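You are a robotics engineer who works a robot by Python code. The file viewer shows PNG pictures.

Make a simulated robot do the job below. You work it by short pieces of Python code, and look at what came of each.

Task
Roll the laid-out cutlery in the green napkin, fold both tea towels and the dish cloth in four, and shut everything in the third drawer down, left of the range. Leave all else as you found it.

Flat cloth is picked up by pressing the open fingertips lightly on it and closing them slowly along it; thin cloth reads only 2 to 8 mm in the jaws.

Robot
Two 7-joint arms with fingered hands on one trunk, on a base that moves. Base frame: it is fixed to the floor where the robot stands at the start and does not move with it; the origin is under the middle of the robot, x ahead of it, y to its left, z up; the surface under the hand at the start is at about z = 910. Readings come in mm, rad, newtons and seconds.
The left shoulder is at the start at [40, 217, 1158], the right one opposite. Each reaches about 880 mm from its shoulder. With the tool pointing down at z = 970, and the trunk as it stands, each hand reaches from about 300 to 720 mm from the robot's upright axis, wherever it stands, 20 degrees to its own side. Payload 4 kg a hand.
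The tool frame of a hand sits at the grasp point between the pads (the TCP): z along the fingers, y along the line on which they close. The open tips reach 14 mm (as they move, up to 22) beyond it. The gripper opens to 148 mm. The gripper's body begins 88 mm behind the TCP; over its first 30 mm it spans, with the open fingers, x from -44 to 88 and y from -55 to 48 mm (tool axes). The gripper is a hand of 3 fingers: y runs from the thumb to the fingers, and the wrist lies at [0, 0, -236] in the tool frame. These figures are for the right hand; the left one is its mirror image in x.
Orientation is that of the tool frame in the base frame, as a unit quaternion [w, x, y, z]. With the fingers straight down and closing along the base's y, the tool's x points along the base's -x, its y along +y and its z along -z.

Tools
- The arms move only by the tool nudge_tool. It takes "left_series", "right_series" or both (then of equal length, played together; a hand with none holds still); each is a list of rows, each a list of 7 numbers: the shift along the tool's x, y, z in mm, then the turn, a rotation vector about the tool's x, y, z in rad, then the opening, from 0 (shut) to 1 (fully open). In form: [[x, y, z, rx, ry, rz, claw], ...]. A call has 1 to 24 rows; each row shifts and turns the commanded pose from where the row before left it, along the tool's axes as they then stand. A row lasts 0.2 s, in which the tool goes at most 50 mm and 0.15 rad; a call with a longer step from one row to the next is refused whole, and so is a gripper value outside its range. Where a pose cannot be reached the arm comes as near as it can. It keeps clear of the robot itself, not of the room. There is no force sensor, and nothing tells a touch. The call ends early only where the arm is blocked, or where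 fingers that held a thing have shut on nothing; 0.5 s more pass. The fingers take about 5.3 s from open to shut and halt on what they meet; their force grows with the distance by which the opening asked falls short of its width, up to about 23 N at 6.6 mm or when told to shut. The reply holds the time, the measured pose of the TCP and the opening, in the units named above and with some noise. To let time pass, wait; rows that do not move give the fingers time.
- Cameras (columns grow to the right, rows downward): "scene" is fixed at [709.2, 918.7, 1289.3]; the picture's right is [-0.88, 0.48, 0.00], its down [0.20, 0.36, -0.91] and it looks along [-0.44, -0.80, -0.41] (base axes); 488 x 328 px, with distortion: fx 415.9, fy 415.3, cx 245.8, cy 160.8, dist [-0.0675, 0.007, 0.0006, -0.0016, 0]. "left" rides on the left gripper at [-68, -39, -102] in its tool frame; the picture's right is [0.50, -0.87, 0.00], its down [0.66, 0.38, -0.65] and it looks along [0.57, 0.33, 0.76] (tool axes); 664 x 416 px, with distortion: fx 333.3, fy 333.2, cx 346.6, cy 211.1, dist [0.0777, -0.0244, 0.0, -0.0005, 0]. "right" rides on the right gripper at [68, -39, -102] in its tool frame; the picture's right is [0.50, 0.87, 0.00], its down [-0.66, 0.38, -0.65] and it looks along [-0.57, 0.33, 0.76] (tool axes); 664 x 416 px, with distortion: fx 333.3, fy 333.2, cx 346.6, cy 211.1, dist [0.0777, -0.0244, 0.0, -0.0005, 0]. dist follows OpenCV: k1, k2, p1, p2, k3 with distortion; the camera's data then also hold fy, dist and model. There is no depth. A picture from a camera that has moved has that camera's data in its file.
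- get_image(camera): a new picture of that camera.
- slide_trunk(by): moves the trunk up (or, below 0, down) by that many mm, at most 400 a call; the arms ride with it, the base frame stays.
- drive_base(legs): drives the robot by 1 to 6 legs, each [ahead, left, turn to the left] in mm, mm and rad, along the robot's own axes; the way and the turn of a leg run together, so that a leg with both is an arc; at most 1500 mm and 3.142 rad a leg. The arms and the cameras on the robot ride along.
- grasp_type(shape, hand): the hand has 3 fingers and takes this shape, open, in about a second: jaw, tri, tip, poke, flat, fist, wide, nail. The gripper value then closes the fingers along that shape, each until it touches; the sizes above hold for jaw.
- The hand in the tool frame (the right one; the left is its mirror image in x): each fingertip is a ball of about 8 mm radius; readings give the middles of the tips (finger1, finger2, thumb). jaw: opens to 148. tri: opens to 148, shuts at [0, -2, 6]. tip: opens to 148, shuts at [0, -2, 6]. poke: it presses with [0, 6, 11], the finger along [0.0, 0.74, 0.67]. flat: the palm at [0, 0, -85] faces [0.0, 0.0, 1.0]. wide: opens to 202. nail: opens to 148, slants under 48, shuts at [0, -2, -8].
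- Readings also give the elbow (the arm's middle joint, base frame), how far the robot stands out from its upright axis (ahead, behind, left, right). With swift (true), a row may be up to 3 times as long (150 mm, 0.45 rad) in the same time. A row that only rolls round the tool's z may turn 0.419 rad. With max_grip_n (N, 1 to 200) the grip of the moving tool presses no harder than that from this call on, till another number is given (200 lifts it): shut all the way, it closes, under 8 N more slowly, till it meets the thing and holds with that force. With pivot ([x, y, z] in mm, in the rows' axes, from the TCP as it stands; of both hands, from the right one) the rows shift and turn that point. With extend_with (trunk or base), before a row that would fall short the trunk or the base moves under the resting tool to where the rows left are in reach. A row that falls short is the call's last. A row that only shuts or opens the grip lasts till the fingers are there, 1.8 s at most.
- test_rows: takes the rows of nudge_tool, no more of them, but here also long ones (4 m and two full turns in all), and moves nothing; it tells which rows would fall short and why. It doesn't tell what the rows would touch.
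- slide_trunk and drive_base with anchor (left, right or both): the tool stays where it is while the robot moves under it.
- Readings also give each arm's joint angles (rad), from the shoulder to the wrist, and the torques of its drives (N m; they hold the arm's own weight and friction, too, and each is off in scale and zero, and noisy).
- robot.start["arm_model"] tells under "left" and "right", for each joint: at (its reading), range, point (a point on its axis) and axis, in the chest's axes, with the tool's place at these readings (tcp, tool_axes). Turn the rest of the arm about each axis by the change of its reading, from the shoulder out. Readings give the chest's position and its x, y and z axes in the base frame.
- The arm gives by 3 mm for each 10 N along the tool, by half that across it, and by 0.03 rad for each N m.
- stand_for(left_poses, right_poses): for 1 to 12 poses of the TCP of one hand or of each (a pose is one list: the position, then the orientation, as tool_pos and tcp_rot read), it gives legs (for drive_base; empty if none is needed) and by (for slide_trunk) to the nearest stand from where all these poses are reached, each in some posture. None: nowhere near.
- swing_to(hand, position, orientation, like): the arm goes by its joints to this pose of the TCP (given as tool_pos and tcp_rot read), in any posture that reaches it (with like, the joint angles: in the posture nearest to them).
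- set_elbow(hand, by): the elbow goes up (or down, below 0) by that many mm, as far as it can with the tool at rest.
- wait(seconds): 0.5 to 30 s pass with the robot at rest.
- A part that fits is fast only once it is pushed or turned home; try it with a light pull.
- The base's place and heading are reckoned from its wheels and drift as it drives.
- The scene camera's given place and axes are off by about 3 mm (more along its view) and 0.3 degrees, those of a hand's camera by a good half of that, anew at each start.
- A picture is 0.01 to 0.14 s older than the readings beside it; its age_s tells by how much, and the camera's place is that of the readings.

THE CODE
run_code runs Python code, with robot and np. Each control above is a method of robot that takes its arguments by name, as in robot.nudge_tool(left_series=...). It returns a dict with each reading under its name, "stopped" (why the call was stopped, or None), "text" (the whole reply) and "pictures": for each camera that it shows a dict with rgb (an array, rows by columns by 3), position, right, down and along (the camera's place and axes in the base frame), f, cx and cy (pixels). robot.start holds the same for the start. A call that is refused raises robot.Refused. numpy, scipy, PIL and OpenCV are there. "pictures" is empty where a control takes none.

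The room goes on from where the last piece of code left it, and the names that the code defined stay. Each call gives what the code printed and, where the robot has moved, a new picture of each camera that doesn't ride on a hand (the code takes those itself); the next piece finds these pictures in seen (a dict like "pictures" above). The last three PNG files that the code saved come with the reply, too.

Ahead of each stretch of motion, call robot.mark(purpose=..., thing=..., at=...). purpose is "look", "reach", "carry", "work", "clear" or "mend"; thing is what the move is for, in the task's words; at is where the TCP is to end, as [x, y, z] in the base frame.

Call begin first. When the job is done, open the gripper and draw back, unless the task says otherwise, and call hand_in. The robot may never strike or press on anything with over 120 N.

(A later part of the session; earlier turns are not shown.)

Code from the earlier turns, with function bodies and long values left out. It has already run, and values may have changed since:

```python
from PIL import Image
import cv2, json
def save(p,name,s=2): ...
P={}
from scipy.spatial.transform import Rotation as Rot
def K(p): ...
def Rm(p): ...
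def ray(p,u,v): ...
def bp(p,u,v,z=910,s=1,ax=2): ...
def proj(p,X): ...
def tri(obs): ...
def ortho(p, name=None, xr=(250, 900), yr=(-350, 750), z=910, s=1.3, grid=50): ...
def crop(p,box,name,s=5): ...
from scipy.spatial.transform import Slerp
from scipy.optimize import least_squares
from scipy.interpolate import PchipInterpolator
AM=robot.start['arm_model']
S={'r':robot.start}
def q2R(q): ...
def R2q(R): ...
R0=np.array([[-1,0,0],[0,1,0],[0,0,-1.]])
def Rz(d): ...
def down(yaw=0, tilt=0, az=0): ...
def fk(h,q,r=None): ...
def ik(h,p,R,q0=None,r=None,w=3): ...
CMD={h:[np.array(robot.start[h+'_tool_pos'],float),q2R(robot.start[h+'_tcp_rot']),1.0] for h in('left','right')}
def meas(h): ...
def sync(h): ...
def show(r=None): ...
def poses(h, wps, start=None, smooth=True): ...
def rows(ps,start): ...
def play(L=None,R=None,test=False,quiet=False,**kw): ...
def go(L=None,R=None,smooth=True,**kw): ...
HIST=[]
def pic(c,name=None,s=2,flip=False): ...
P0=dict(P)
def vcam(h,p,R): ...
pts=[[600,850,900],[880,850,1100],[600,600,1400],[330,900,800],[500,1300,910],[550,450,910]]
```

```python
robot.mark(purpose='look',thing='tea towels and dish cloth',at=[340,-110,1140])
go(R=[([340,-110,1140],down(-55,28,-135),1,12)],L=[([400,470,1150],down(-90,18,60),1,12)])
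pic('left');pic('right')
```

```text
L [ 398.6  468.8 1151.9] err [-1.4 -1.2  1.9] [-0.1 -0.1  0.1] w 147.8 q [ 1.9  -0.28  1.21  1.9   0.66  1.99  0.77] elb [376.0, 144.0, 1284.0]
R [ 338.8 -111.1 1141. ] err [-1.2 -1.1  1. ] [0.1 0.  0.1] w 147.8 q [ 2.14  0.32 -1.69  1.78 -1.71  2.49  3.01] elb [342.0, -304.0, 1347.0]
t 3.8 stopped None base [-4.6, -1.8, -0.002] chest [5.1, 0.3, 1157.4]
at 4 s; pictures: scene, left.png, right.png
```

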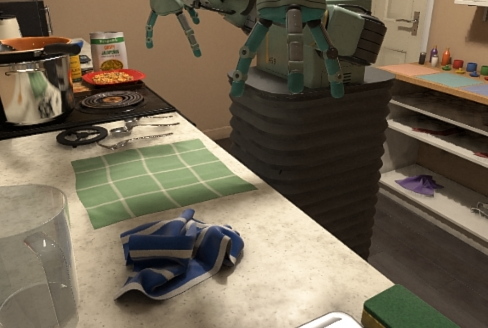

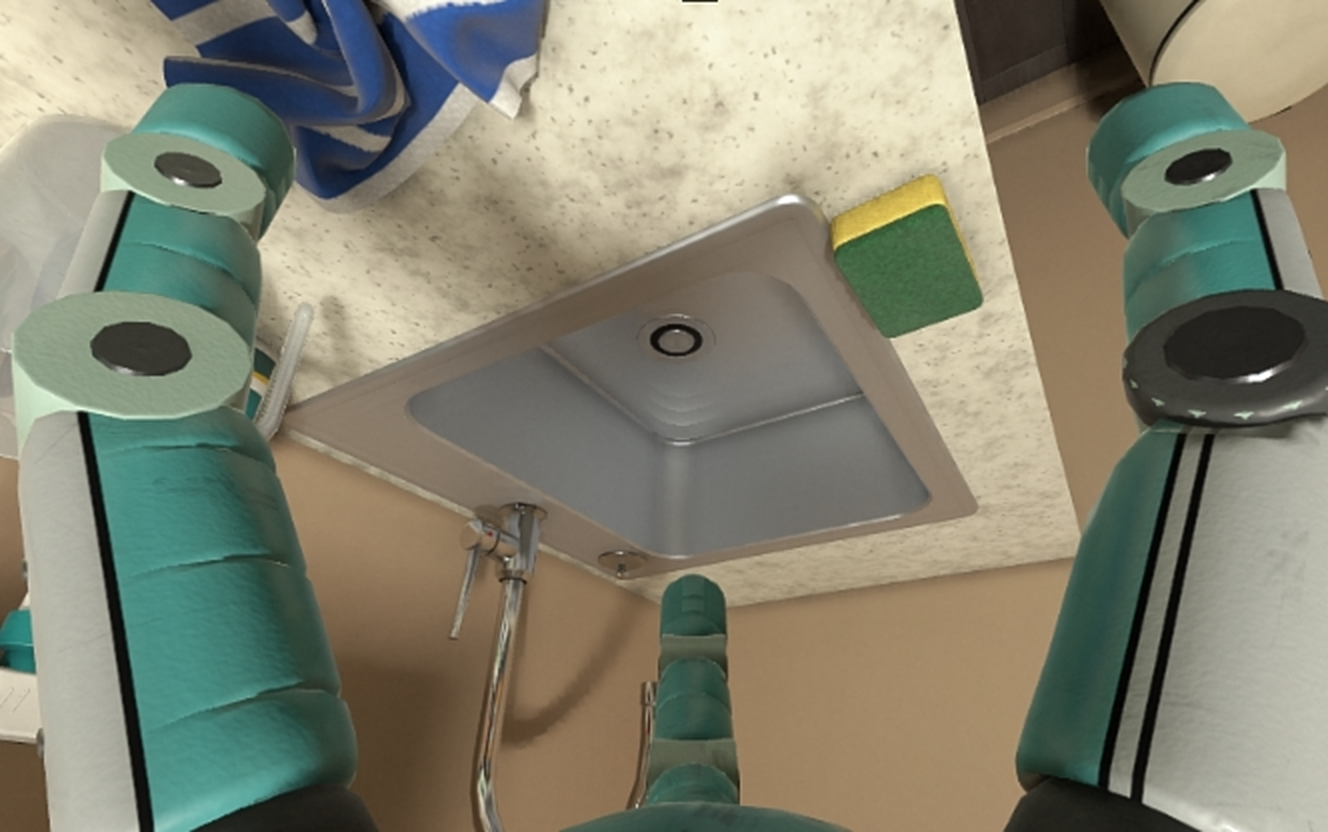

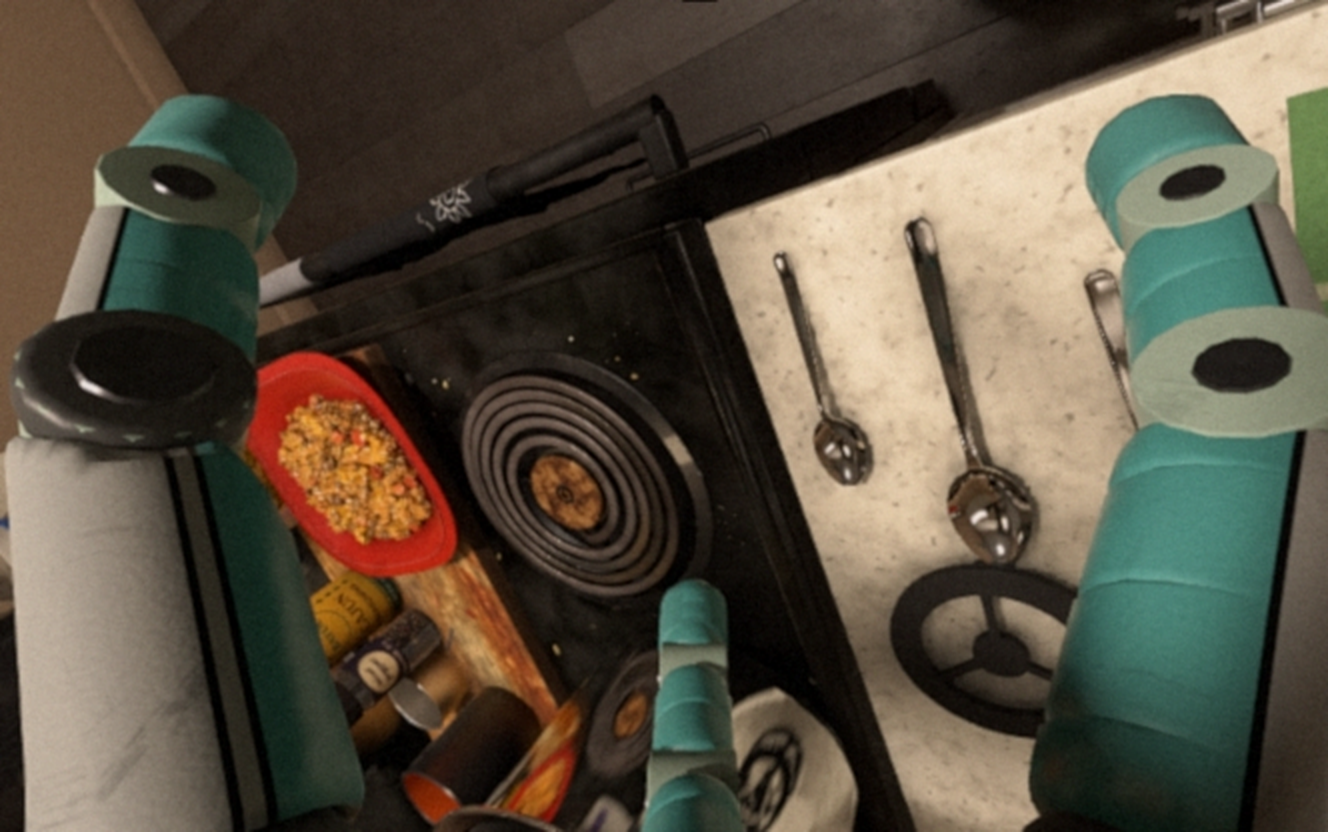

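```python
P1=dict(P)
p=P['right']
g=(255*(np.asarray(p['rgb'])/255.)**0.5).astype(np.uint8)
crop({'rgb':g},(100,0,480,190),'c1.png',4)
ortho(p,'o2.png',xr=(280,700),yr=(-300,50),s=2.6,grid=20)
ortho(P['left'],'o3.png',xr=(280,1000),yr=(300,1250),s=1.3)
```

```text
at 4 s; pictures: c1.png, o2.png, o3.png
```

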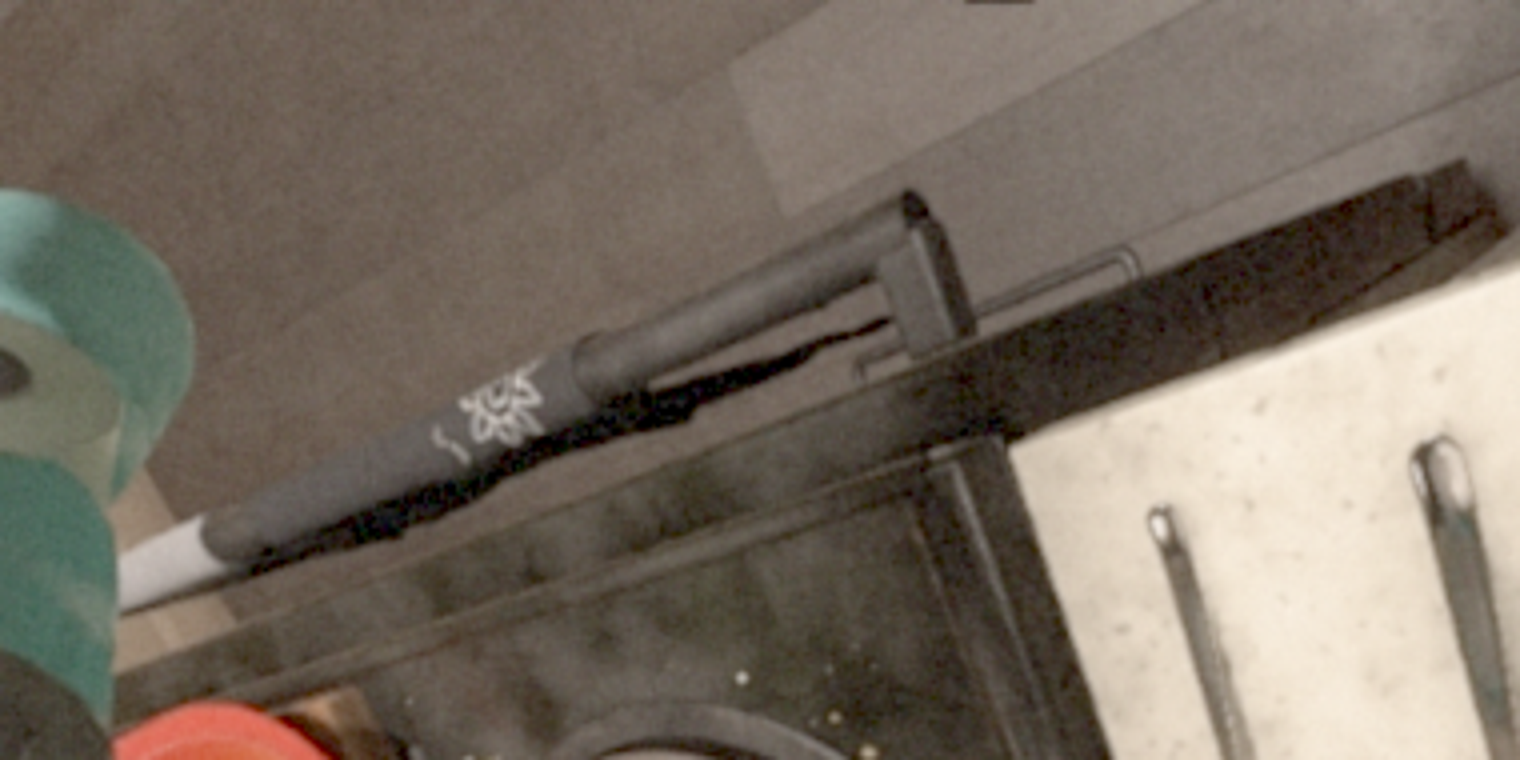

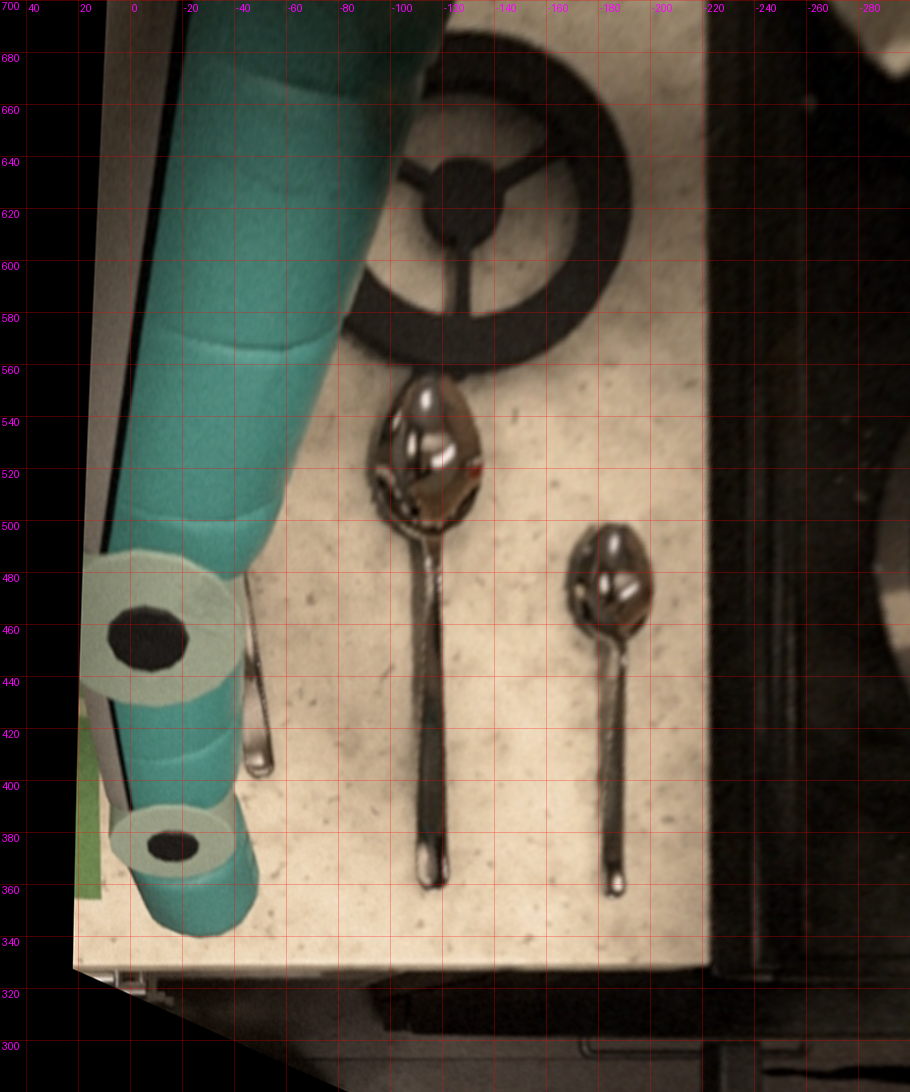

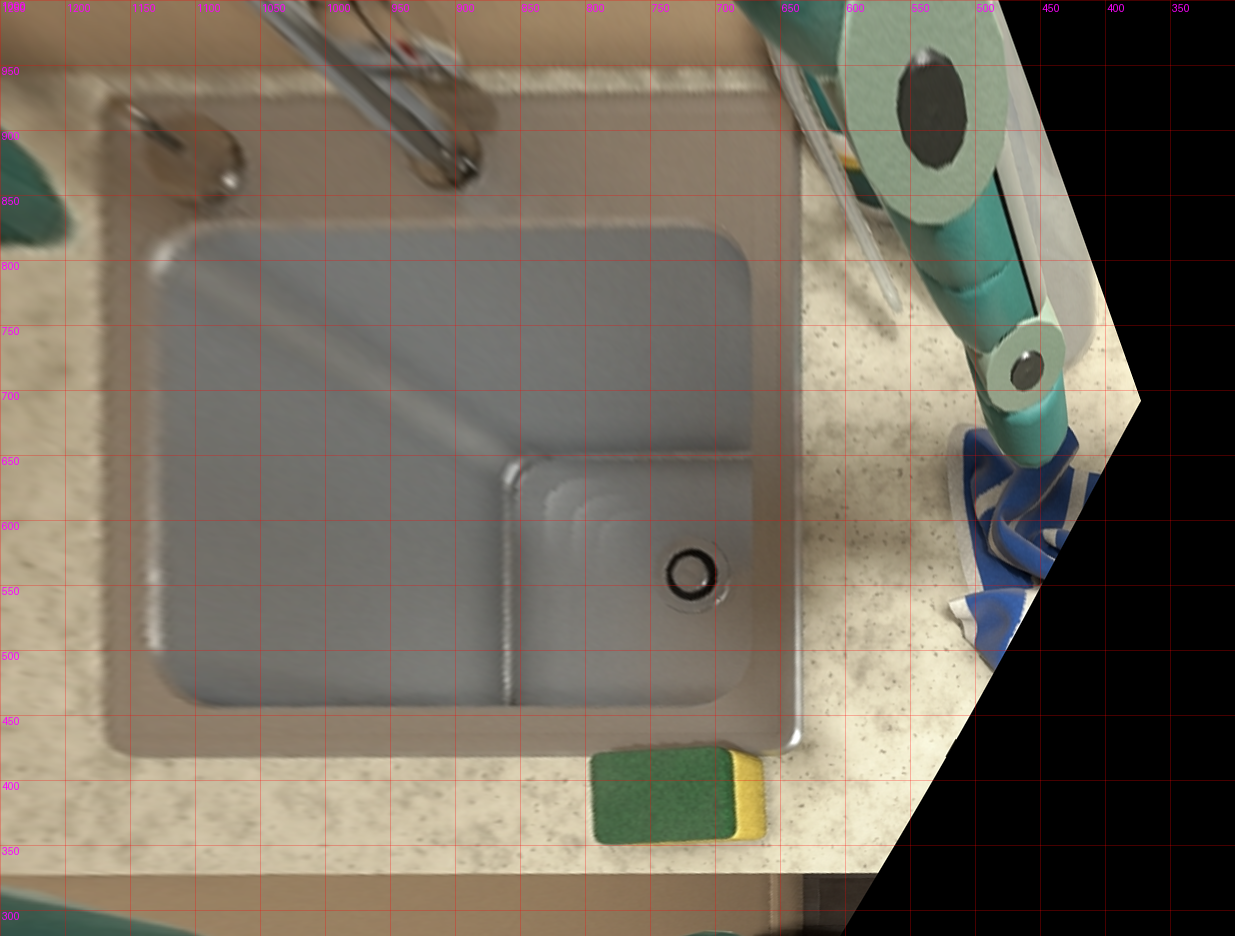

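```python
def hp(im):
    g=cv2.cvtColor(im,cv2.COLOR_RGB2GRAY).astype(np.float32); return cv2.GaussianBlur(g,(0,0),1.5)-cv2.GaussianBlur(g,(0,0),10)
def match(pa,pb,xr,yr,z=910,s=3,m=14):
    a=hp(ortho(pa,None,xr,yr,z,s)); b=hp(ortho(pb,None,(xr[0]-m,xr[1]+m),(yr[0]-m,yr[1]+m),z,s))
    c=cv2.matchTemplate(b,a,cv2.TM_CCOEFF_NORMED); i,j=np.unravel_index(c.argmax(),c.shape)
    dx=-(i/s-m); dy=-(j/s-m)
    A=np.array([np.mean(xr),np.mean(yr),z]); B=A+[dx,dy,0]
    ua=proj(pa,A)[0]; ub=proj(pb,B)[0]
    return round(float(c.max()),2),round(dx,1),round(dy,1),tri([(pa,*ua,1),(pb,*ub,1)])
print(match(P0['left'],P1['left'],(340,400),(560,620)))
print(match(P0['left'],P1['left'],(340,390),(520,570)))
print(match(P0['right'],P1['right'],(450,520),(-85,-62)))
print(match(P0['right'],P1['right'],(455,490),(-160,-130)))
print(match(P0['scene'],P1['left'],(350,450),(480,600)))
print(match(P0['scene'],P1['left'],(450,520),(540,600)))
print(match(P0['scene'],P0['left'],(340,390),(520,600)))
print(P0['left']['position'],P1['left']['position'],P1['right']['position'])
# fork ends / spoon
print('fork tip',tri([(P0['right'],398,367,2),(P0['scene'],291,429,3)]))
print('spoon handle end',tri([(P1['right'],917,218,2),(P0['scene'],538,370,3)]))
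print('tsp handle end',tri([(P1['right'],780,253,2),(P0['scene'],519,349,3)]))
print('fork handle end',tri([(P1['right'],1099,270,2),(P0['scene'],519,400,3)]))
crop(P0['right'],(100,0,300,220),'c1.png',5); crop(P1['right'],(360,90,600,300),'c2.png',5); crop(P0['scene'],(50,100,190,160),'c3.png',10)
```

```text
(0.3, np.float64(1.7), np.float64(-0.3), (array([371.09, 586.94, 914.82]), [0.5, 0.5]))
(0.08, np.float64(-6.0), np.float64(8.0), (array([361.78, 549.02, 909.53]), [4.6, 4.6]))
(0.83, np.float64(-1.3), np.float64(-1.7), (array([491.1 , -76.48, 897.23]), [0.5, 0.5]))
(0.16, np.float64(10.7), np.float64(1.7), (array([ 459.65, -130.74,  945.58]), [4.1, 4.1]))
(0.12, np.float64(6.0), np.float64(0.7), (array([403.78, 541.05, 911.99]), [2.3, 2.3]))
(0.75, np.float64(5.7), np.float64(1.0), (array([487.95, 570.79, 912.15]), [2.1, 2.1]))
(0.86, np.float64(4.3), np.float64(0.3), (array([367.99, 560.86, 911.11]), [1.7, 1.7]))
[ 415.7  451.5 1173.8] [ 345.7  377.8 1225.6] [ 303.8  -42.1 1244.2]
fork tip (array([584.32, -22.42, 935.54]), [3.1, 3.1])
spoon handle end (array([ 352.68, -112.12,  915.34]), [4.7, 4.7])
tsp handle end (array([ 348.5 , -179.21,  916.28]), [6.5, 6.5])
fork handle end (array([394.67, -46.96, 915.51]), [5.0, 5.0])
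at 4 s; pictures: c1.png, c2.png, c3.png
```

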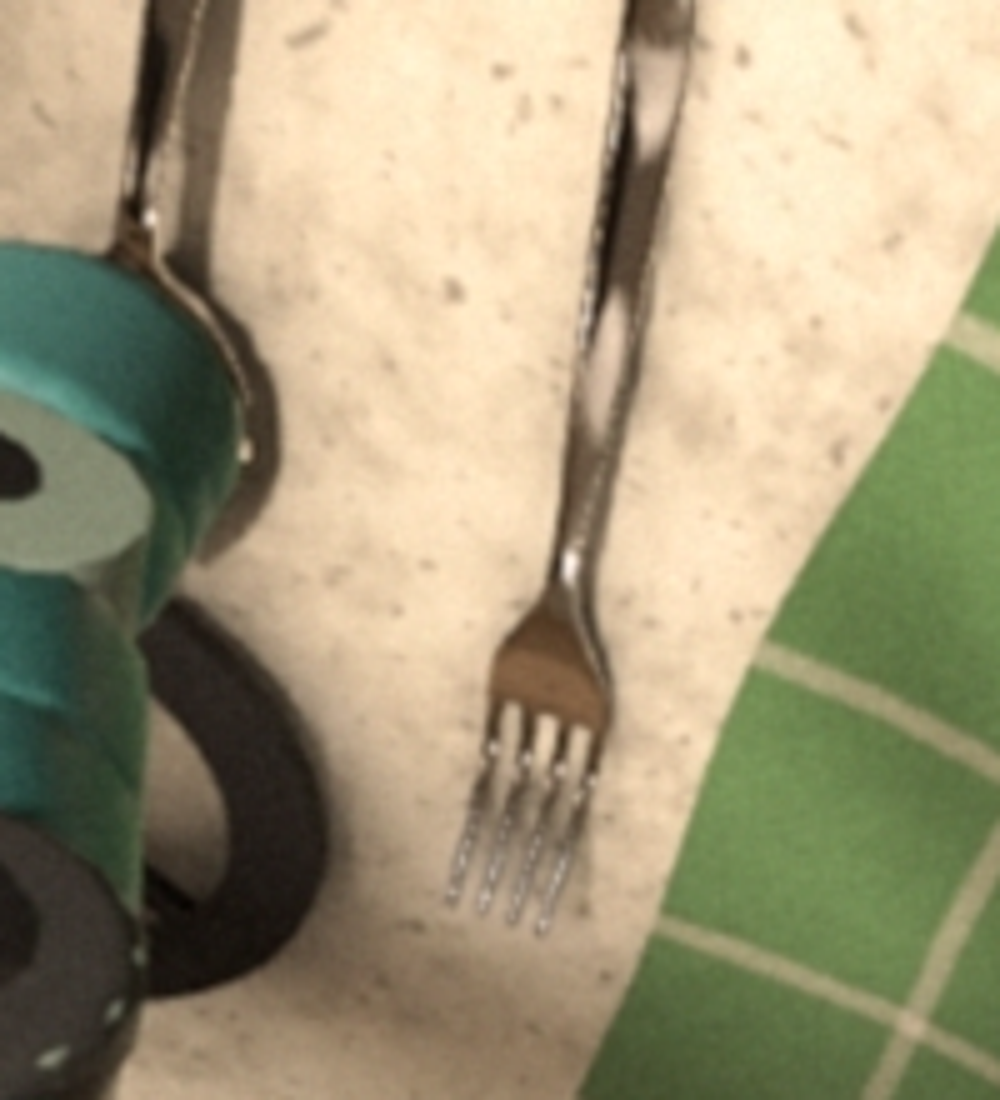

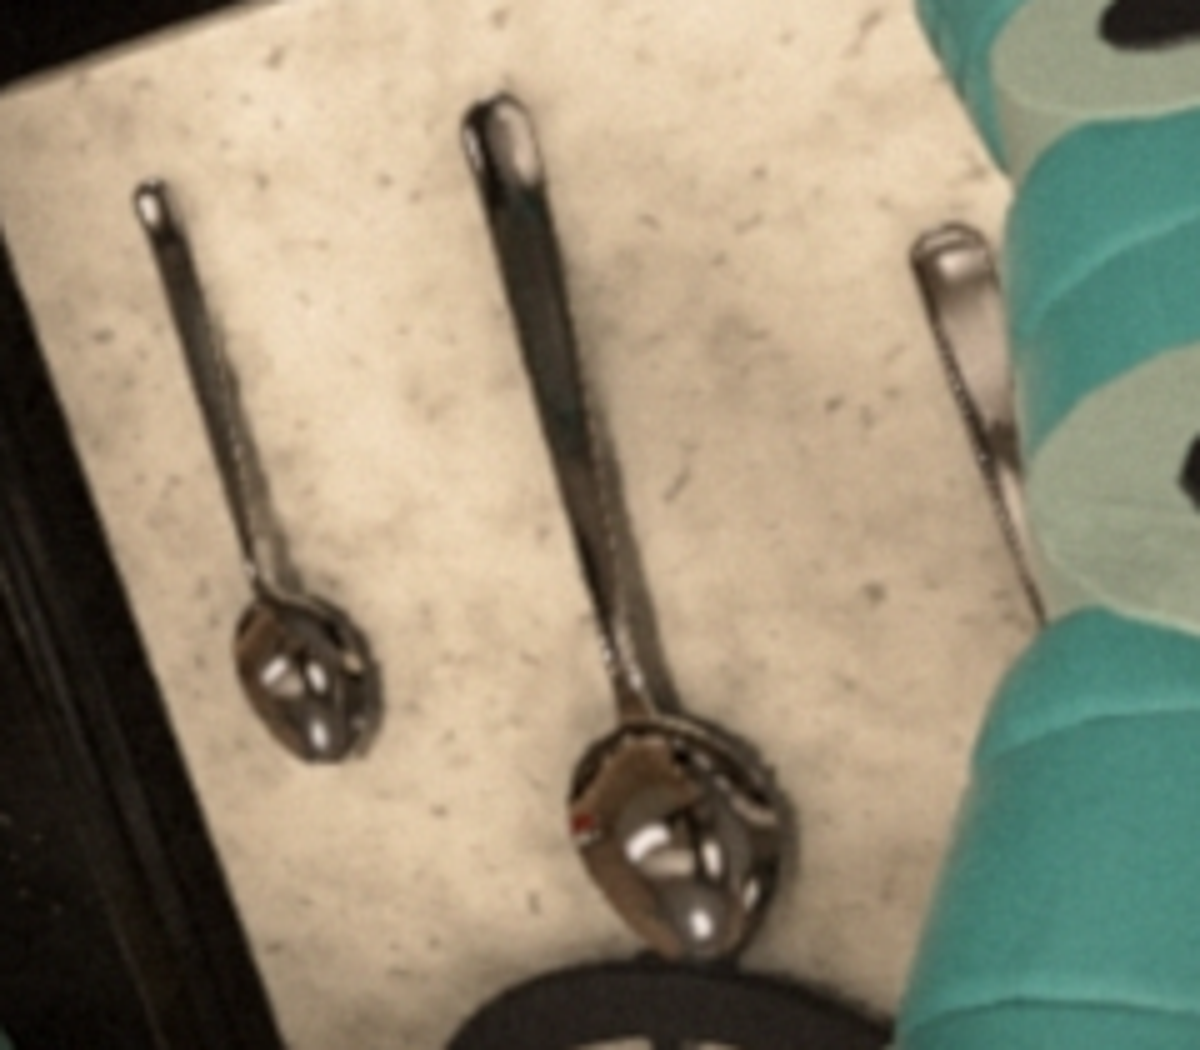

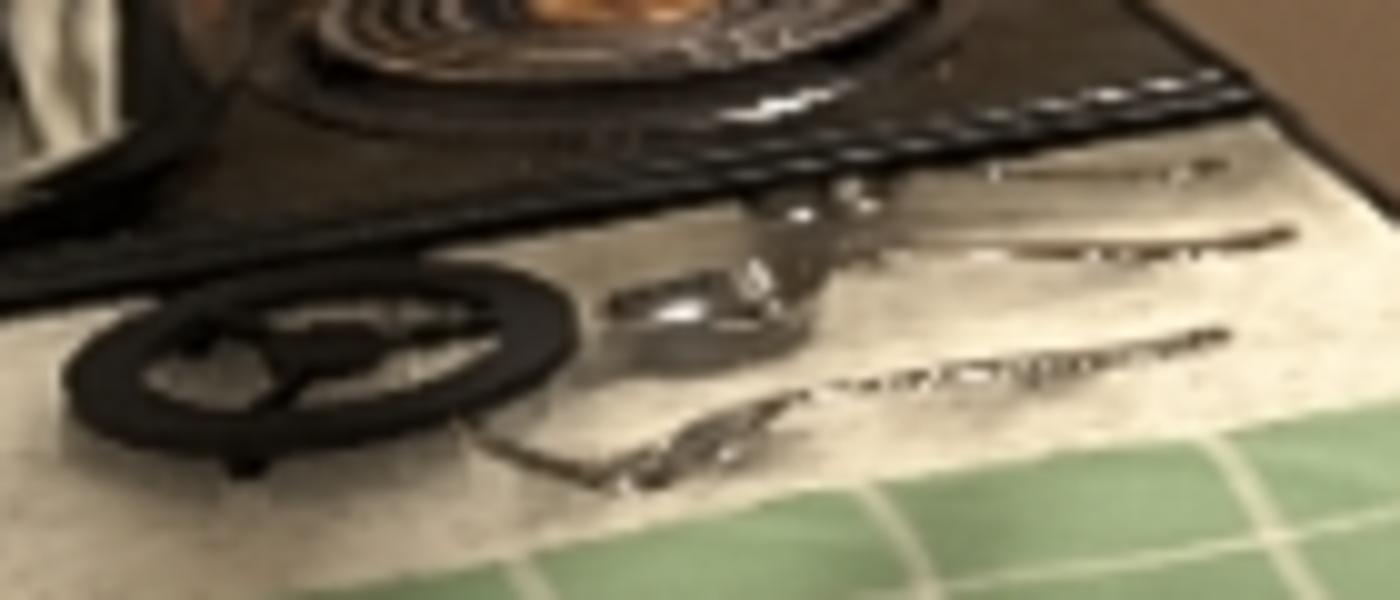

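```python
def fake(dx=0,dy=0,dz=0):
    r=dict(S['r']); r['chest position']=(np.array(r['chest position'])+[dx,dy,dz]).tolist(); return r
rf=fake(0,160)
for h,y,yaws in(('right',92,[90]),('left',222,[-270,-210,30,-30])):
  for yaw in yaws:
    q=np.array(S['r'][h+'_joint angles'])
    if h=='left': q[6]=np.clip(2.09+np.radians(yaw),-2.9,2.9)
    else: q[6]=1
    print(h,yaw)
    for x,z,t in[(645,925,0),(645,925,10),(560,925,0),(560,925,-20),(520,950,30),(500,950,60),(480,950,75),(480,925,-35)]:
        q,e=ik(h,np.array([x,y,z]),down(yaw,t,0),q,rf); print('  ',x,t,q,round(e,1),fk(h,q,rf)[2][3].round())
print(robot.stand_for(left_poses=[[645,250,925]+R2q(down(90)),[560,222,925]+R2q(down(90,-20,0)),[500,222,950]+R2q(down(90,60,0))],right_poses=[[645,70,925]+R2q(down(90)),[560,92,925]+R2q(down(90,-20,0)),[500,92,950]+R2q(down(90,60,0)),[432,-185,925]+R2q(down(0))])['text'])
```

```text
right 90
   645 0 [ 1.65  0.06 -1.81  0.73 -1.9   1.78  0.09] 0.2 [ 406.  -51. 1180.]
   645 10 [ 1.65  0.2  -1.75  1.08 -2.04  1.62  0.41] 0.1 [ 403. -100. 1182.]
   560 0 [ 1.68  0.29 -1.75  1.36 -1.97  1.74  0.52] 0.0 [ 397. -133. 1191.]
   560 -20 [ 1.65  0.08 -1.86  0.77 -1.82  2.11 -0.05] 0.2 [ 406.  -56. 1177.]
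   520 30 [ 1.55  0.44 -1.56  2.05 -2.75  1.96  0.96] 0.1 [ 383. -187. 1151.]
   500 60 [ 2.21 -0.19 -2.55  2.3  -2.84  1.5   2.38] 32.4 [ 339.   29. 1350.]
   480 75 [ 2.21 -0.38 -2.55  2.33 -2.84  1.76  2.46] 69.6 [ 321.   94. 1338.]
   480 -35 [ 1.65  0.15 -1.91  0.99 -1.67  2.21  0.01] 0.3 [ 405.  -83. 1175.]
left -270
   645 0 [ 1.28 -0.38  0.4   0.72  1.63  2.51 -0.94] 0.3 [ 377.  250. 1087.]
   645 10 [ 1.1  -0.38  0.17  1.08  1.68  2.6  -1.02] 0.1 [ 357.  244. 1029.]
   560 0 [ 1.14 -0.38  0.21  0.92  1.46  2.84 -1.2 ] 60.2 [ 362.  246. 1042.]
   560 -20 [ 1.44 -0.38  0.9   0.39  0.94  2.84 -1.2 ] 18.2 [ 387.  261. 1131.]
   520 30 [ 0.58 -0.38 -0.21  2.03  1.43  2.84 -1.28] 33.6 [248. 234. 892.]
   500 60 [ 0.31 -0.18 -0.51  2.36  1.94  2.14 -0.52] 0.2 [175. 295. 827.]
   480 75 [ 0.17  0.   -0.7   2.4   2.    1.69 -0.06] 0.1 [125. 357. 802.]
   480 -35 [ 1.45 -0.25 -0.82  0.05  2.84  2.84 -0.95] 56.8 [ 388.  264. 1136.]
left -210
   645 0 [ 1.28 -0.38  0.4   0.71  1.63  2.5   0.11] 0.3 [ 377.  250. 1087.]
   645 10 [ 1.1  -0.38  0.17  1.07  1.68  2.6   0.03] 0.1 [ 357.  244. 1029.]
   560 0 [ 1.14 -0.38  0.21  0.92  1.46  2.84 -0.15] 60.2 [ 362.  246. 1042.]
   560 -20 [ 1.44 -0.38  0.9   0.39  0.94  2.84 -0.16] 18.1 [ 387.  261. 1131.]
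   520 30 [ 0.58 -0.38 -0.21  2.03  1.43  2.84 -0.23] 33.6 [248. 234. 892.]
   500 60 [ 0.31 -0.18 -0.51  2.36  1.94  2.14  0.53] 0.2 [175. 295. 827.]
   480 75 [ 0.17  0.   -0.7   2.4   2.    1.69  0.99] 0.1 [125. 357. 802.]
   480 -35 [ 1.45 -0.25 -0.83  0.05  2.84  2.84  0.1 ] 56.7 [ 388.  264. 1136.]
left 30
   645 0 [ 1.29 -0.38  0.96  1.21  0.92  2.84  2.98] 192.2 [ 380.  262. 1080.]
   645 10 [ 1.21 -0.38  0.84  1.35  1.09  2.84  2.98] 190.4 [ 372.  260. 1055.]
   560 0 [ 1.31 -0.38  1.06  1.22  0.81  2.84  2.98] 188.5 [ 381.  264. 1083.]
   560 -20 [ 1.46 -0.38  1.37  1.04  0.4   2.84  2.98] 186.4 [ 388.  267. 1126.]
   520 30 [ 0.73 -0.38  0.45  2.06  1.5   2.84  2.98] 199.2 [290. 252. 921.]
   500 60 [ 0.56 -0.38  0.5   2.45  1.93  2.84  2.98] 197.8 [245. 253. 880.]
   480 75 [ 0.55 -0.38  0.7   2.49  2.25  2.84  2.98] 210.0 [240. 258. 875.]
   480 -35 [ 1.56 -0.38  1.74  1.06 -0.02  2.84  2.98] 185.7 [ 390.  267. 1149.]
left -30
   645 0 [ 1.19 -0.34  0.2   0.89  1.52  2.84  2.98] 16.2 [ 372.  259. 1058.]
   645 10 [ 1.06 -0.34  0.07  1.16  1.57  2.84  2.98] 14.9 [ 356.  257. 1017.]
   560 0 [ 1.14 -0.38  0.22  0.92  1.46  2.84  2.98] 60.3 [ 362.  246. 1042.]
   560 -20 [ 1.44 -0.38  0.91  0.39  0.93  2.84  2.98] 18.2 [ 387.  262. 1131.]
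   520 30 [ 0.58 -0.38 -0.21  2.04  1.43  2.84  2.91] 33.6 [248. 234. 892.]
   500 60 [ 0.47 -0.24 -0.46  2.43  1.41  2.84  2.98] 55.5 [222. 274. 857.]
   480 75 [ 0.48 -0.23 -0.61  2.49  1.27  2.84  2.98] 105.2 [226. 276. 859.]
   480 -35 [ 1.58 -0.38  2.19  0.37 -0.25  2.84  2.98] 39.2 [ 388.  262. 1145.]
legs: None
by: None
at 4 s; pictures: scene
```

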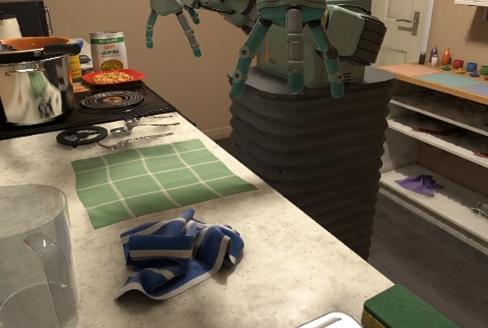

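```python
def rv(a,t): return Rot.from_rotvec(np.array(a)*t).as_matrix()
def pk1(w,u,v):
    u=u-w*(w@u); v=v-w*(w@v); return np.arctan2(w@np.cross(u,v),u@v)
def dec3(w1,w2,w3,R):
    u=w3; v=R@w3; c=w1@w2
    al=(c*(w2@u)-w1@v)/(c*c-1); be=(c*(w1@v)-w2@u)/(c*c-1); cr=np.cross(w1,w2)
    g2=(1-al*al-be*be-2*al*be*c)/(cr@cr)
    if g2<0: return []
    out=[]
    for sg in(1,-1):
        z=al*w1+be*w2+sg*np.sqrt(g2)*cr
        t2=pk1(w2,u,z); t1=pk1(w1,z,v); Rr=(rv(w1,t1)@rv(w2,t2)).T@R
        e=np.cross(w3,w2); out.append((t1,t2,pk1(w3,e,Rr@e)))
    return out
MD={}
for h in('left','right'):
    m=AM[h]; ax=np.array(m['axis']); ax/=np.linalg.norm(ax,axis=1)[:,None]; pt=np.array(m['point']); at=np.array(m['at'])
    Sh=pt[1]; Wr=pt[5]; q4=np.linspace(.0,2.55,256); Ws=np.array([pt[3]+rv(ax[3],t-at[3])@(Wr-pt[3]) for t in q4]); d=np.linalg.norm(Ws-Sh,axis=1)
    k=d.argmax(); MD[h]=dict(ax=ax,pt=pt,at=at,Sh=Sh,Wr=Wr,q4=q4[k:][::-1],d=d[k:][::-1],rg=np.array(m['range']),T=np.array(m['tool_axes']).T,tcp=np.array(m['tcp']))
    print(h,d.max(),d.min(),q4[k])
wrap=lambda a:(a+np.pi)%(2*np.pi)-np.pi
def aik(h,p,R,psi,r=None):
    # psi: elbow swivel deg: 0 outward, +90 up, -90 down
    r=r or S['r']; m=MD[h]; C=np.array(r['chest axes']).T; c=np.array(r['chest position'])
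    Rt=C.T@R@m['T'].T; W=C.T@(np.array(p)-c)+Rt@(m['Wr']-m['tcp']); v=W-m['Sh']; d=np.linalg.norm(v)
    if d>m['d'][-1] or d<m['d'][0]: return []
    q4=np.interp(d,m['d'],m['q4']); R4=rv(m['ax'][3],q4-m['at'][3]); a=m['pt'][3]+R4@(m['Wr']-m['pt'][3])-m['Sh']; a/=np.linalg.norm(a)
    n=m['ax'][3]; b=np.cross(a,n); b/=np.linalg.norm(b)
    if b@(m['pt'][3]-m['Sh'])<0 and q4>.3: b=-b
    v/=d; out=np.cross([0,0,1.],v)*(1 if h=='left' else -1); out/=np.linalg.norm(out); up=np.array([0,0,1.])-v*v[2]; up/=np.linalg.norm(up)
    e=out*np.cos(np.radians(psi))+up*np.sin(np.radians(psi))
    Ru=np.c_[v,e,np.cross(v,e)]@np.c_[a,b,np.cross(a,b)].T; res=[]
    for s1 in dec3(*m['ax'][:3],Ru):
        for s2 in dec3(*m['ax'][4:],(Ru@R4).T@Rt):
            q=wrap(np.r_[s1,q4-m['at'][3],s2]+m['at']); mg=np.minimum(q-m['rg'][:,0],m['rg'][:,1]-q)
            res.append((q,mg.min(),C@(m['Sh']+Ru@(m['pt'][3]-m['Sh']))+c))
    return res
def table(h,PS,r=None,psis=range(-75,76,15)):
    for br in(1,-1):
        print(h,'branch',br,'psi',list(psis))
        for p,R,lab in PS:
            row=[]
            for ps in psis:
                s=[x for x in aik(h,p,R,ps,r) if np.sign(x[0][5])==br]
                if s:
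                    b=max(s,key=lambda x:x[1]); row.append('%5.2f/%4d'%(b[1],b[2][2]) if b[1]>0 else '    x     ')
                else: row.append('    -     ')
            print(lab,' '.join(row))
q=np.array([1.68,0.29,-1.75,1.36,-1.97,1.74,0.52]); print(fk('left',q)[:2],fk('right',q)[:2])
PS=[([x,92,z],down(90,t,0),'%d %3d'%(x,t)) for x,z,t in[(645,925,0),(560,925,-20),(560,925,0),(520,950,30),(500,950,45),(500,950,60),(480,950,75),(480,925,-35)]]
for dz in(0,-100,100): print('dz',dz); table('right',PS,fake(0,160,dz))
```

```text
left 645.7457134686267 258.87348940606415 0.18999999999999997
right 645.8425990692978 258.812853858368 0.18999999999999997
(array([559.43,  65.96, 926.63]), array([[ 0., -1., -0.],
       [-1., -0., -0.],
       [ 0.,  0., -1.]])) (array([559.48, -67.77, 926.61]), array([[-0., -1., -0.],
       [-1.,  0.,  0.],
       [-0.,  0., -1.]]))
dz 0
right branch 1 psi [-75, -60, -45, -30, -15, 0, 15, 30, 45, 60, 75]
645   0  0.25/1078  0.14/1087     x       0.02/1117  0.35/1137  0.47/1159  0.46/1181  0.43/1201  0.24/1218     x          x     
560 -20     -          -          -          x       0.28/1127  0.49/1151  0.48/1174  0.45/1196  0.23/1215     x          x     
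560   0     -          -          -          x       0.33/1114  0.68/1159  0.68/1204  0.48/1246  0.24/1282  0.01/1310     x     
520  30     -          -          -       0.01/1029     x       0.13/1154  0.35/1219  0.46/1280  0.26/1332  0.06/1371     x     
500  45     -          -          -       0.10/ 993  0.09/1057     x          x          x       0.09/1313  0.07/1356     x     
500  60  0.15/ 835  0.15/ 861  0.15/ 902  0.15/ 956  0.15/1018  0.15/1086  0.15/1153     x          x          x          x     
480  75  0.11/ 807  0.11/ 831  0.11/ 869  0.11/ 918  0.11/ 975     x          -          x       0.10/1206     x          x     
480 -35     -          -          -          -       0.02/1102  0.38/1134  0.56/1166  0.47/1196  0.22/1221     x          x     
right branch -1 psi [-75, -60, -45, -30, -15, 0, 15, 30, 45, 60, 75]
645   0  0.25/1078  0.32/1087  0.38/1100  0.43/1117  0.46/1137  0.47/1159  0.46/1181  0.31/1201  0.10/1218     x          x     
560 -20     -          -          -       0.07/1105  0.32/1127  0.23/1151  0.11/1174     x          x          x          x     
560   0     -          -          -       0.35/1072  0.67/1114  0.67/1159  0.60/1204  0.48/1246  0.24/1282  0.01/1310     x     
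520  30     -          -          -       0.25/1029  0.46/1090  0.46/1154  0.46/1219  0.46/1280  0.26/1332  0.06/1371     x     
500  45     -          -          -       0.10/ 993  0.23/1057  0.23/1126  0.23/1194  0.23/1258  0.23/1313  0.07/1356     x     
500  60  0.15/ 835  0.15/ 861  0.15/ 902  0.15/ 956  0.15/1018  0.15/1086  0.15/1153  0.15/1216  0.15/1270  0.03/1311     x     
480  75  0.11/ 807  0.11/ 831  0.11/ 869  0.11/ 918  0.11/ 975     x          -          x       0.10/1206     x          x     
480 -35     -          -          -          -          x          x          x          x          x          x          x     
dz -100
right branch 1 psi [-75, -60, -45, -30, -15, 0, 15, 30, 45, 60, 75]
645   0     x       0.11/1059     x          x       0.27/1099  0.43/1116  0.42/1133  0.40/1149  0.27/1162  0.02/1173     x     
560 -20     -          -          -          -          x       0.26/1108  0.45/1128  0.43/1148  0.27/1164  0.02/1177     x     
560   0     -          -          -          x       0.31/1076  0.68/1118  0.67/1161  0.53/1200  0.29/1234  0.06/1260     x     
520  30     -          -          -          -          x       0.31/1122  0.51/1184  0.51/1241  0.34/1291  0.13/1329     x     
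500  45     -          -          -          -          x          x       0.14/1169  0.24/1232  0.24/1287  0.17/1329     x     
500  60     -          -          -          -          x       0.10/1065     x          x          x       0.02/1303  0.01/1330
480  75     x          x          x          -          -          -          -          x          x          x          x     
480 -35     -          -          -          -          -       0.04/1092  0.34/1123  0.51/1153  0.26/1178  0.02/1197     x     
right branch -1 psi [-75, -60, -45, -30, -15, 0, 15, 30, 45, 60, 75]
645   0     x       0.11/1059  0.27/1070  0.39/1083  0.41/1099  0.43/1116  0.33/1133  0.14/1149     x          x          x     
560 -20     -          -          -          -          x          x          x          x          x       0.02/1177     x     
560   0     -          -          -          x       0.44/1076  0.44/1118  0.38/1161  0.28/1200  0.13/1234     x          x     
520  30     -          -          -          -       0.45/1060  0.51/1122  0.51/1184  0.51/1241  0.34/1291  0.13/1329     x     
500  45     -          -          -          -       0.20/1033  0.24/1101  0.24/1169  0.24/1232  0.24/1287  0.17/1329     x     
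500  60     -          -          -          -          x       0.10/1065  0.10/1136  0.10/1202  0.10/1259  0.10/1303  0.01/1330
480  75     x          x          x          -          -          -          -          x          x          x          x     
480 -35     -          -          -          -          -          x          x          x       0.05/1178  0.02/1197     x     
dz 100
right branch 1 psi [-75, -60, -45, -30, -15, 0, 15, 30, 45, 60, 75]
645   0  0.23/1137     x          x       0.11/1168  0.41/1184  0.43/1202  0.42/1219  0.39/1236  0.20/1250     x          x     
560 -20     x       0.11/1132     x       0.03/1158  0.38/1175  0.44/1194  0.43/1212  0.40/1229  0.19/1244     x          x     
560   0     -       0.08/1057     x          x       0.33/1157  0.64/1200  0.66/1242  0.43/1282  0.19/1316     x          x     
520  30  0.14/ 959  0.22/ 982  0.28/1020     x          x          x       0.14/1249  0.27/1306  0.17/1355     x          x     
500  45  0.33/ 925  0.33/ 948  0.33/ 986  0.33/1036  0.17/1094     x          x          x          x          x          x     
500  60  0.31/ 906  0.31/ 928  0.31/ 963  0.31/1009  0.31/1062  0.31/1119  0.31/1176  0.21/1229  0.06/1275     x          x     
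480  75  0.33/ 897  0.33/ 916  0.33/ 946  0.33/ 985  0.33/1031  0.33/1079  0.21/1128  0.11/1174     x          x          x     
480 -35     -          -          -          x       0.34/1151  0.52/1177  0.51/1203  0.43/1227  0.18/1248     x          x     
right branch -1 psi [-75, -60, -45, -30, -15, 0, 15, 30, 45, 60, 75]
645   0  0.25/1137  0.31/1143  0.36/1154  0.40/1168  0.43/1184  0.43/1202  0.42/1219  0.39/1236  0.19/1250     x          x     
560 -20     x       0.11/1132  0.29/1143  0.41/1158  0.44/1175  0.44/1194  0.28/1212  0.09/1229     x          x          x     
560   0     -       0.08/1057  0.38/1083  0.62/1117  0.67/1157  0.68/1200  0.66/1242  0.43/1282  0.19/1316     x          x     
520  30  0.14/ 959  0.22/ 982  0.38/1020  0.52/1069  0.52/1126  0.52/1187  0.52/1249  0.39/1306  0.17/1355     x          x     
500  45  0.33/ 925  0.33/ 948  0.33/ 986  0.33/1036  0.33/1094  0.33/1155  0.33/1217  0.33/1275  0.13/1325     x          x     
500  60  0.31/ 906  0.31/ 928  0.31/ 963  0.31/1009  0.31/1062  0.31/1119  0.31/1176  0.25/1229  0.06/1275     x          x     
480  75  0.33/ 897  0.33/ 916  0.33/ 946  0.33/ 985  0.33/1031  0.33/1079  0.21/1128  0.11/1174     x          x          x     
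480 -35     -          -          -       0.00/1126  0.21/1151  0.15/1177  0.04/1203     x          x          x          x
at 4 s; pictures: none, as the robot has not moved
```

```python
def table1(h,PS,r=None,psis=range(-15,76,15),br=1):
        for p,R,lab in PS:
            row=[]
            for ps in psis:
                s=[x for x in aik(h,p,R,ps,r) if np.sign(x[0][5])==br]
                if s:
                    b=max(s,key=lambda x:x[1]); row.append('%5.2f/%4d'%(b[1],b[2][2]) if b[1]>0 else '    x     ')
                else: row.append('    -     ')
            print(lab,' '.join(row))
PS=[([x,92,z],down(90,t,0),'%d %3d'%(x,t)) for x,z,t in[(365,925,0),(455,925,25),(455,925,35),(500,925,35),(500,925,45),(530,925,45),(440,940,-55),(460,940,-45),(480,940,-45),(500,940,-35),(520,940,-30)]]
for dz in(60,0,-60,-120): print('dz',dz); table1('right',PS,fake(0,160,dz))
print('about x, one hand')
PS=[([x,y,z],down(0,t,90),'%d %d %3d'%(x,y,t)) for x,y,z,t in[(505,150,925,-60),(505,150,925,-45),(505,150,925,-30),(505,150,925,0),(505,150,925,30),(505,150,925,45),(505,150,925,60),(505,150,945,75)]]
for dy in(160,350): print(dy); table1('right',PS,fake(0,dy,0),psis=range(-60,76,15))
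```

```text
dz 60
365   0  0.27/1110  0.35/1176  0.35/1242  0.35/1304  0.22/1357  0.03/1398     x     
455  25     x       0.01/1160  0.20/1226  0.33/1287  0.20/1340  0.02/1380     x     
455  35  0.01/1076     x          x       0.01/1269  0.09/1322  0.01/1363     x     
500  35     x          x          x       0.10/1270  0.17/1322     x          x     
500  45  0.16/1062     x          x          x          x          x          x     
530  45  0.06/1067     x          x          x          x          x          x     
440 -55     -          -       0.06/1155  0.25/1172  0.18/1187     x          x     
460 -45     -       0.21/1153  0.43/1178  0.44/1201  0.20/1221     x          x     
480 -45     -       0.00/1154  0.23/1169  0.37/1183  0.19/1195     x          x     
500 -35  0.13/1146  0.39/1169  0.47/1192  0.44/1213  0.21/1232     x          x     
520 -30  0.26/1152  0.48/1175  0.47/1198  0.44/1219  0.21/1237     x          x     
dz 0
365   0  0.33/1092  0.33/1159  0.33/1226  0.33/1289  0.28/1343  0.09/1385     x     
455  25     x       0.14/1143  0.30/1211  0.30/1274  0.26/1329  0.07/1370     x     
455  35     x          x       0.04/1195  0.18/1260  0.19/1316  0.08/1358     x     
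500  35     x          x       0.11/1195  0.25/1258  0.24/1311  0.05/1353     x     
500  45  0.12/1040     x          x          x       0.02/1292  0.04/1334     x     
530  45  0.01/1044     x          x          x       0.07/1290  0.03/1331     x     
440 -55     -          -          x       0.20/1156  0.21/1176     x          x     
460 -45     -       0.04/1128  0.32/1156  0.47/1182  0.22/1204     x          x     
480 -45     -          -       0.11/1148  0.29/1166  0.22/1182     x          x     
500 -35     -       0.23/1143  0.45/1169  0.46/1192  0.23/1213     x          x     
520 -30  0.02/1125  0.33/1149  0.49/1174  0.46/1197  0.23/1217     x          x     
dz -60
365   0  0.35/1076  0.35/1142  0.35/1208  0.35/1269  0.34/1322  0.14/1363     x     
455  25     x       0.27/1127  0.30/1194  0.30/1257  0.30/1311  0.13/1353     x     
455  35     x          x       0.18/1182  0.18/1248  0.18/1304  0.15/1346     x     
500  35     x       0.04/1112  0.26/1179  0.33/1242  0.30/1296  0.10/1337     x     
500  45  0.05/1023     x          x       0.11/1226  0.21/1282  0.10/1324     x     
530  45     x          x          x       0.15/1223  0.25/1277  0.08/1319     x     
440 -55     -          -          -       0.03/1135  0.18/1156     x          x     
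460 -45     -          -       0.15/1131  0.35/1158  0.24/1181  0.00/1199     x     
480 -45     -          -          -       0.09/1143  0.24/1159     x          x     
500 -35     -          x       0.28/1143  0.45/1166  0.25/1187  0.01/1202     x     
520 -30     -       0.11/1124  0.36/1148  0.45/1170  0.26/1189  0.01/1204     x     
dz -120
365   0  0.40/1060  0.41/1123  0.41/1185  0.41/1243  0.39/1293  0.18/1331     x     
455  25  0.00/1044  0.35/1109  0.35/1173  0.35/1233  0.35/1285  0.17/1325     x     
455  35     x       0.14/1098  0.21/1165  0.21/1228  0.21/1282  0.20/1324  0.03/1350
500  35     x       0.17/1094  0.36/1159  0.36/1220  0.35/1272  0.15/1312     x     
500  45     x          x       0.13/1146  0.24/1209  0.24/1264  0.16/1306     x     
530  45     x          x       0.15/1142  0.32/1204  0.33/1257  0.13/1298     x     
440 -55     -          -          -          -          -          x          x     
460 -45     -          -          -       0.09/1130  0.24/1151  0.02/1168     x     
480 -45     -          -          -          -          -          x          x     
500 -35     -          -          x       0.20/1135  0.27/1153  0.03/1167     x     
520 -30     -          -       0.07/1118  0.28/1137  0.28/1154  0.03/1166     x     
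about x, one hand
160
505 150 -60     -          -          -          -          -          -          -          x          x          x     
505 150 -45     -          -          -          -          -          x       0.08/1177  0.02/1201     x          x     
505 150 -30     -          -          -          -          x       0.28/1179  0.24/1216  0.17/1247  0.08/1271     x     
505 150   0     -          -          x       0.34/1108  0.63/1159  0.61/1209  0.52/1257  0.29/1297  0.08/1328     x     
505 150  30     x       0.30/ 987  0.60/1032  0.73/1084  0.66/1139  0.65/1195  0.41/1247  0.17/1291     x          x     
505 150  45  0.31/ 930  0.61/ 964  0.80/1009  0.80/1060  0.80/1116  0.66/1171  0.37/1223  0.11/1268     x          x     
505 150  60  0.63/ 907  0.84/ 940  0.84/ 983  0.84/1032  0.84/1086  0.66/1139  0.35/1189  0.08/1232     x          x     
505 150  75  0.75/ 893  0.89/ 925  0.89/ 965  0.89/1013  0.89/1064  0.67/1115  0.35/1162  0.07/1203     x          x     
350
505 150 -60     -          -          -          -          -          -          x       0.21/1215  0.00/1243     x     
505 150 -45     -          -          -          -          -          x       0.44/1215  0.23/1256  0.02/1287     x     
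505 150 -30     -          -          -          -          x       0.39/1194  0.45/1244  0.21/1287     x          x     
505 150   0     -          -          x       0.35/1102  0.68/1159  0.66/1216  0.36/1269  0.09/1315     x          x     
505 150  30     x       0.34/ 988  0.69/1033  0.83/1084  0.83/1140  0.60/1195  0.24/1247  0.08/1291     x          x     
505 150  45  0.29/ 941  0.67/ 973  0.90/1015  0.90/1064  0.90/1117  0.62/1170  0.24/1219  0.05/1261  0.01/1293     x     
505 150  60  0.62/ 925  0.95/ 955  1.01/ 994  1.01/1039  1.01/1088  0.69/1137  0.29/1182     x          x          x     
505 150  75  0.78/ 917  1.03/ 945  1.11/ 980  1.11/1022  1.11/1067  0.76/1111  0.36/1153  0.02/1189     x          x
at 4 s; pictures: none, as the robot has not moved
```

```python
robot.mark(purpose='reach',thing='laid-out cutlery (stand in front of the napkin)',at=[340,-110,1140])
r=robot.drive_base(legs=[[0,160,0]],anchor='right'); S['r']=r; print(r['text']); sync('left'); show()
```

```text
time: 7.8
left_tool_pos: [397.6, 627.4, 1152.0]
left_tcp_rot: [-0.039, 0.698, 0.699, 0.152]
left_grip_width: 147.8
left_shape: jaw
left_fingertips: [[-71.2, 41.1, 5.8], [70.8, 41.0, 6.2], [0.3, -81.3, 5.5]]
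left_joint angles: [1.899, -0.278, 1.211, 1.901, 0.658, 1.991, 0.771]
left_joint torques: [17.44, 0.4, -8.72, -2.28, 0.09, -0.03, 0.15]
left_elbow: [376.0, 303.0, 1284.0]
right_tool_pos: [338.3, -112.2, 1140.6]
right_tcp_rot: [-0.073, 0.446, 0.862, -0.229]
right_grip_width: 147.8
right_shape: jaw
right_fingertips: [[71.0, 40.6, 6.3], [-71.0, 41.4, 6.5], [-0.5, -81.4, 6.1]]
right_joint angles: [2.342, 0.695, -1.983, 1.941, -1.866, 2.55, 2.627]
right_joint torques: [12.75, -2.79, 5.32, -2.93, -0.07, 0.29, 0.03]
right_elbow: [262.0, -270.0, 1357.0]
trunk travel left (down, up): [-329.0, 177.0]
robot x, y, heading: [-1.5, 161.1, -0.003]
stands out: [470.0, 280.0, 550.0, 500.0]
chest position: [4.2, 158.8, 1157.4]
chest axes: [[1.0, 0.0005, -0.0042], [-0.0005, 1.0, 0.0007], [0.0042, -0.0007, 1.0]]
L [ 397.6  627.4 1152. ] err [0. 0. 0.] [0. 0. 0.] w 147.8 q [ 1.9  -0.28  1.21  1.9   0.66  1.99  0.77] elb [376.0, 303.0, 1284.0]
R [ 338.3 -112.2 1140.6] err [-1.7 -2.2  0.6] [ 0.2 -0.   0.2] w 147.8 q [ 2.34  0.69 -1.98  1.94 -1.87  2.55  2.63] elb [262.0, -270.0, 1357.0]
t 7.8 stopped None base [-1.5, 161.1, -0.003] chest [4.2, 158.8, 1157.4]
at 8 s; pictures: scene
```

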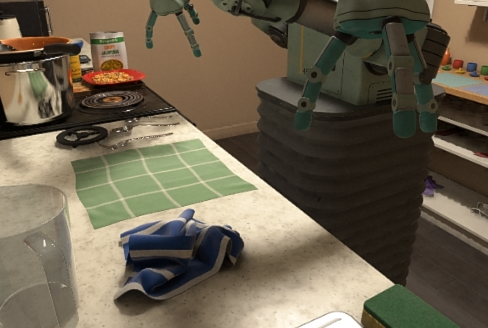

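```python
tp=np.array([380,370,1110.]); tR=down(90)
s=[x for x in aik('left',tp,tR,25) if x[0][5]>0]; b=max(s,key=lambda x:x[1]); print(b)
robot.mark(purpose='reach',thing='green napkin',at=tp.tolist())
try:
    r=robot.swing_to(hand='left',position=tp.tolist(),orientation=R2q(tR),like=b[0].tolist()); S['r']=r
    CMD['left'][0]=tp; CMD['left'][1]=tR; show(); pic('left')
except robot.Refused as e: print('refused',e)
```

```text
(array([ 2.5 ,  0.73, -2.16,  2.06, -1.44,  1.66,  0.56]), np.float64(0.4006452599142656), array([ 224.42,  599.38, 1380.06]))
refused it found no way there; nothing moved
at 8 s; pictures: scene
```

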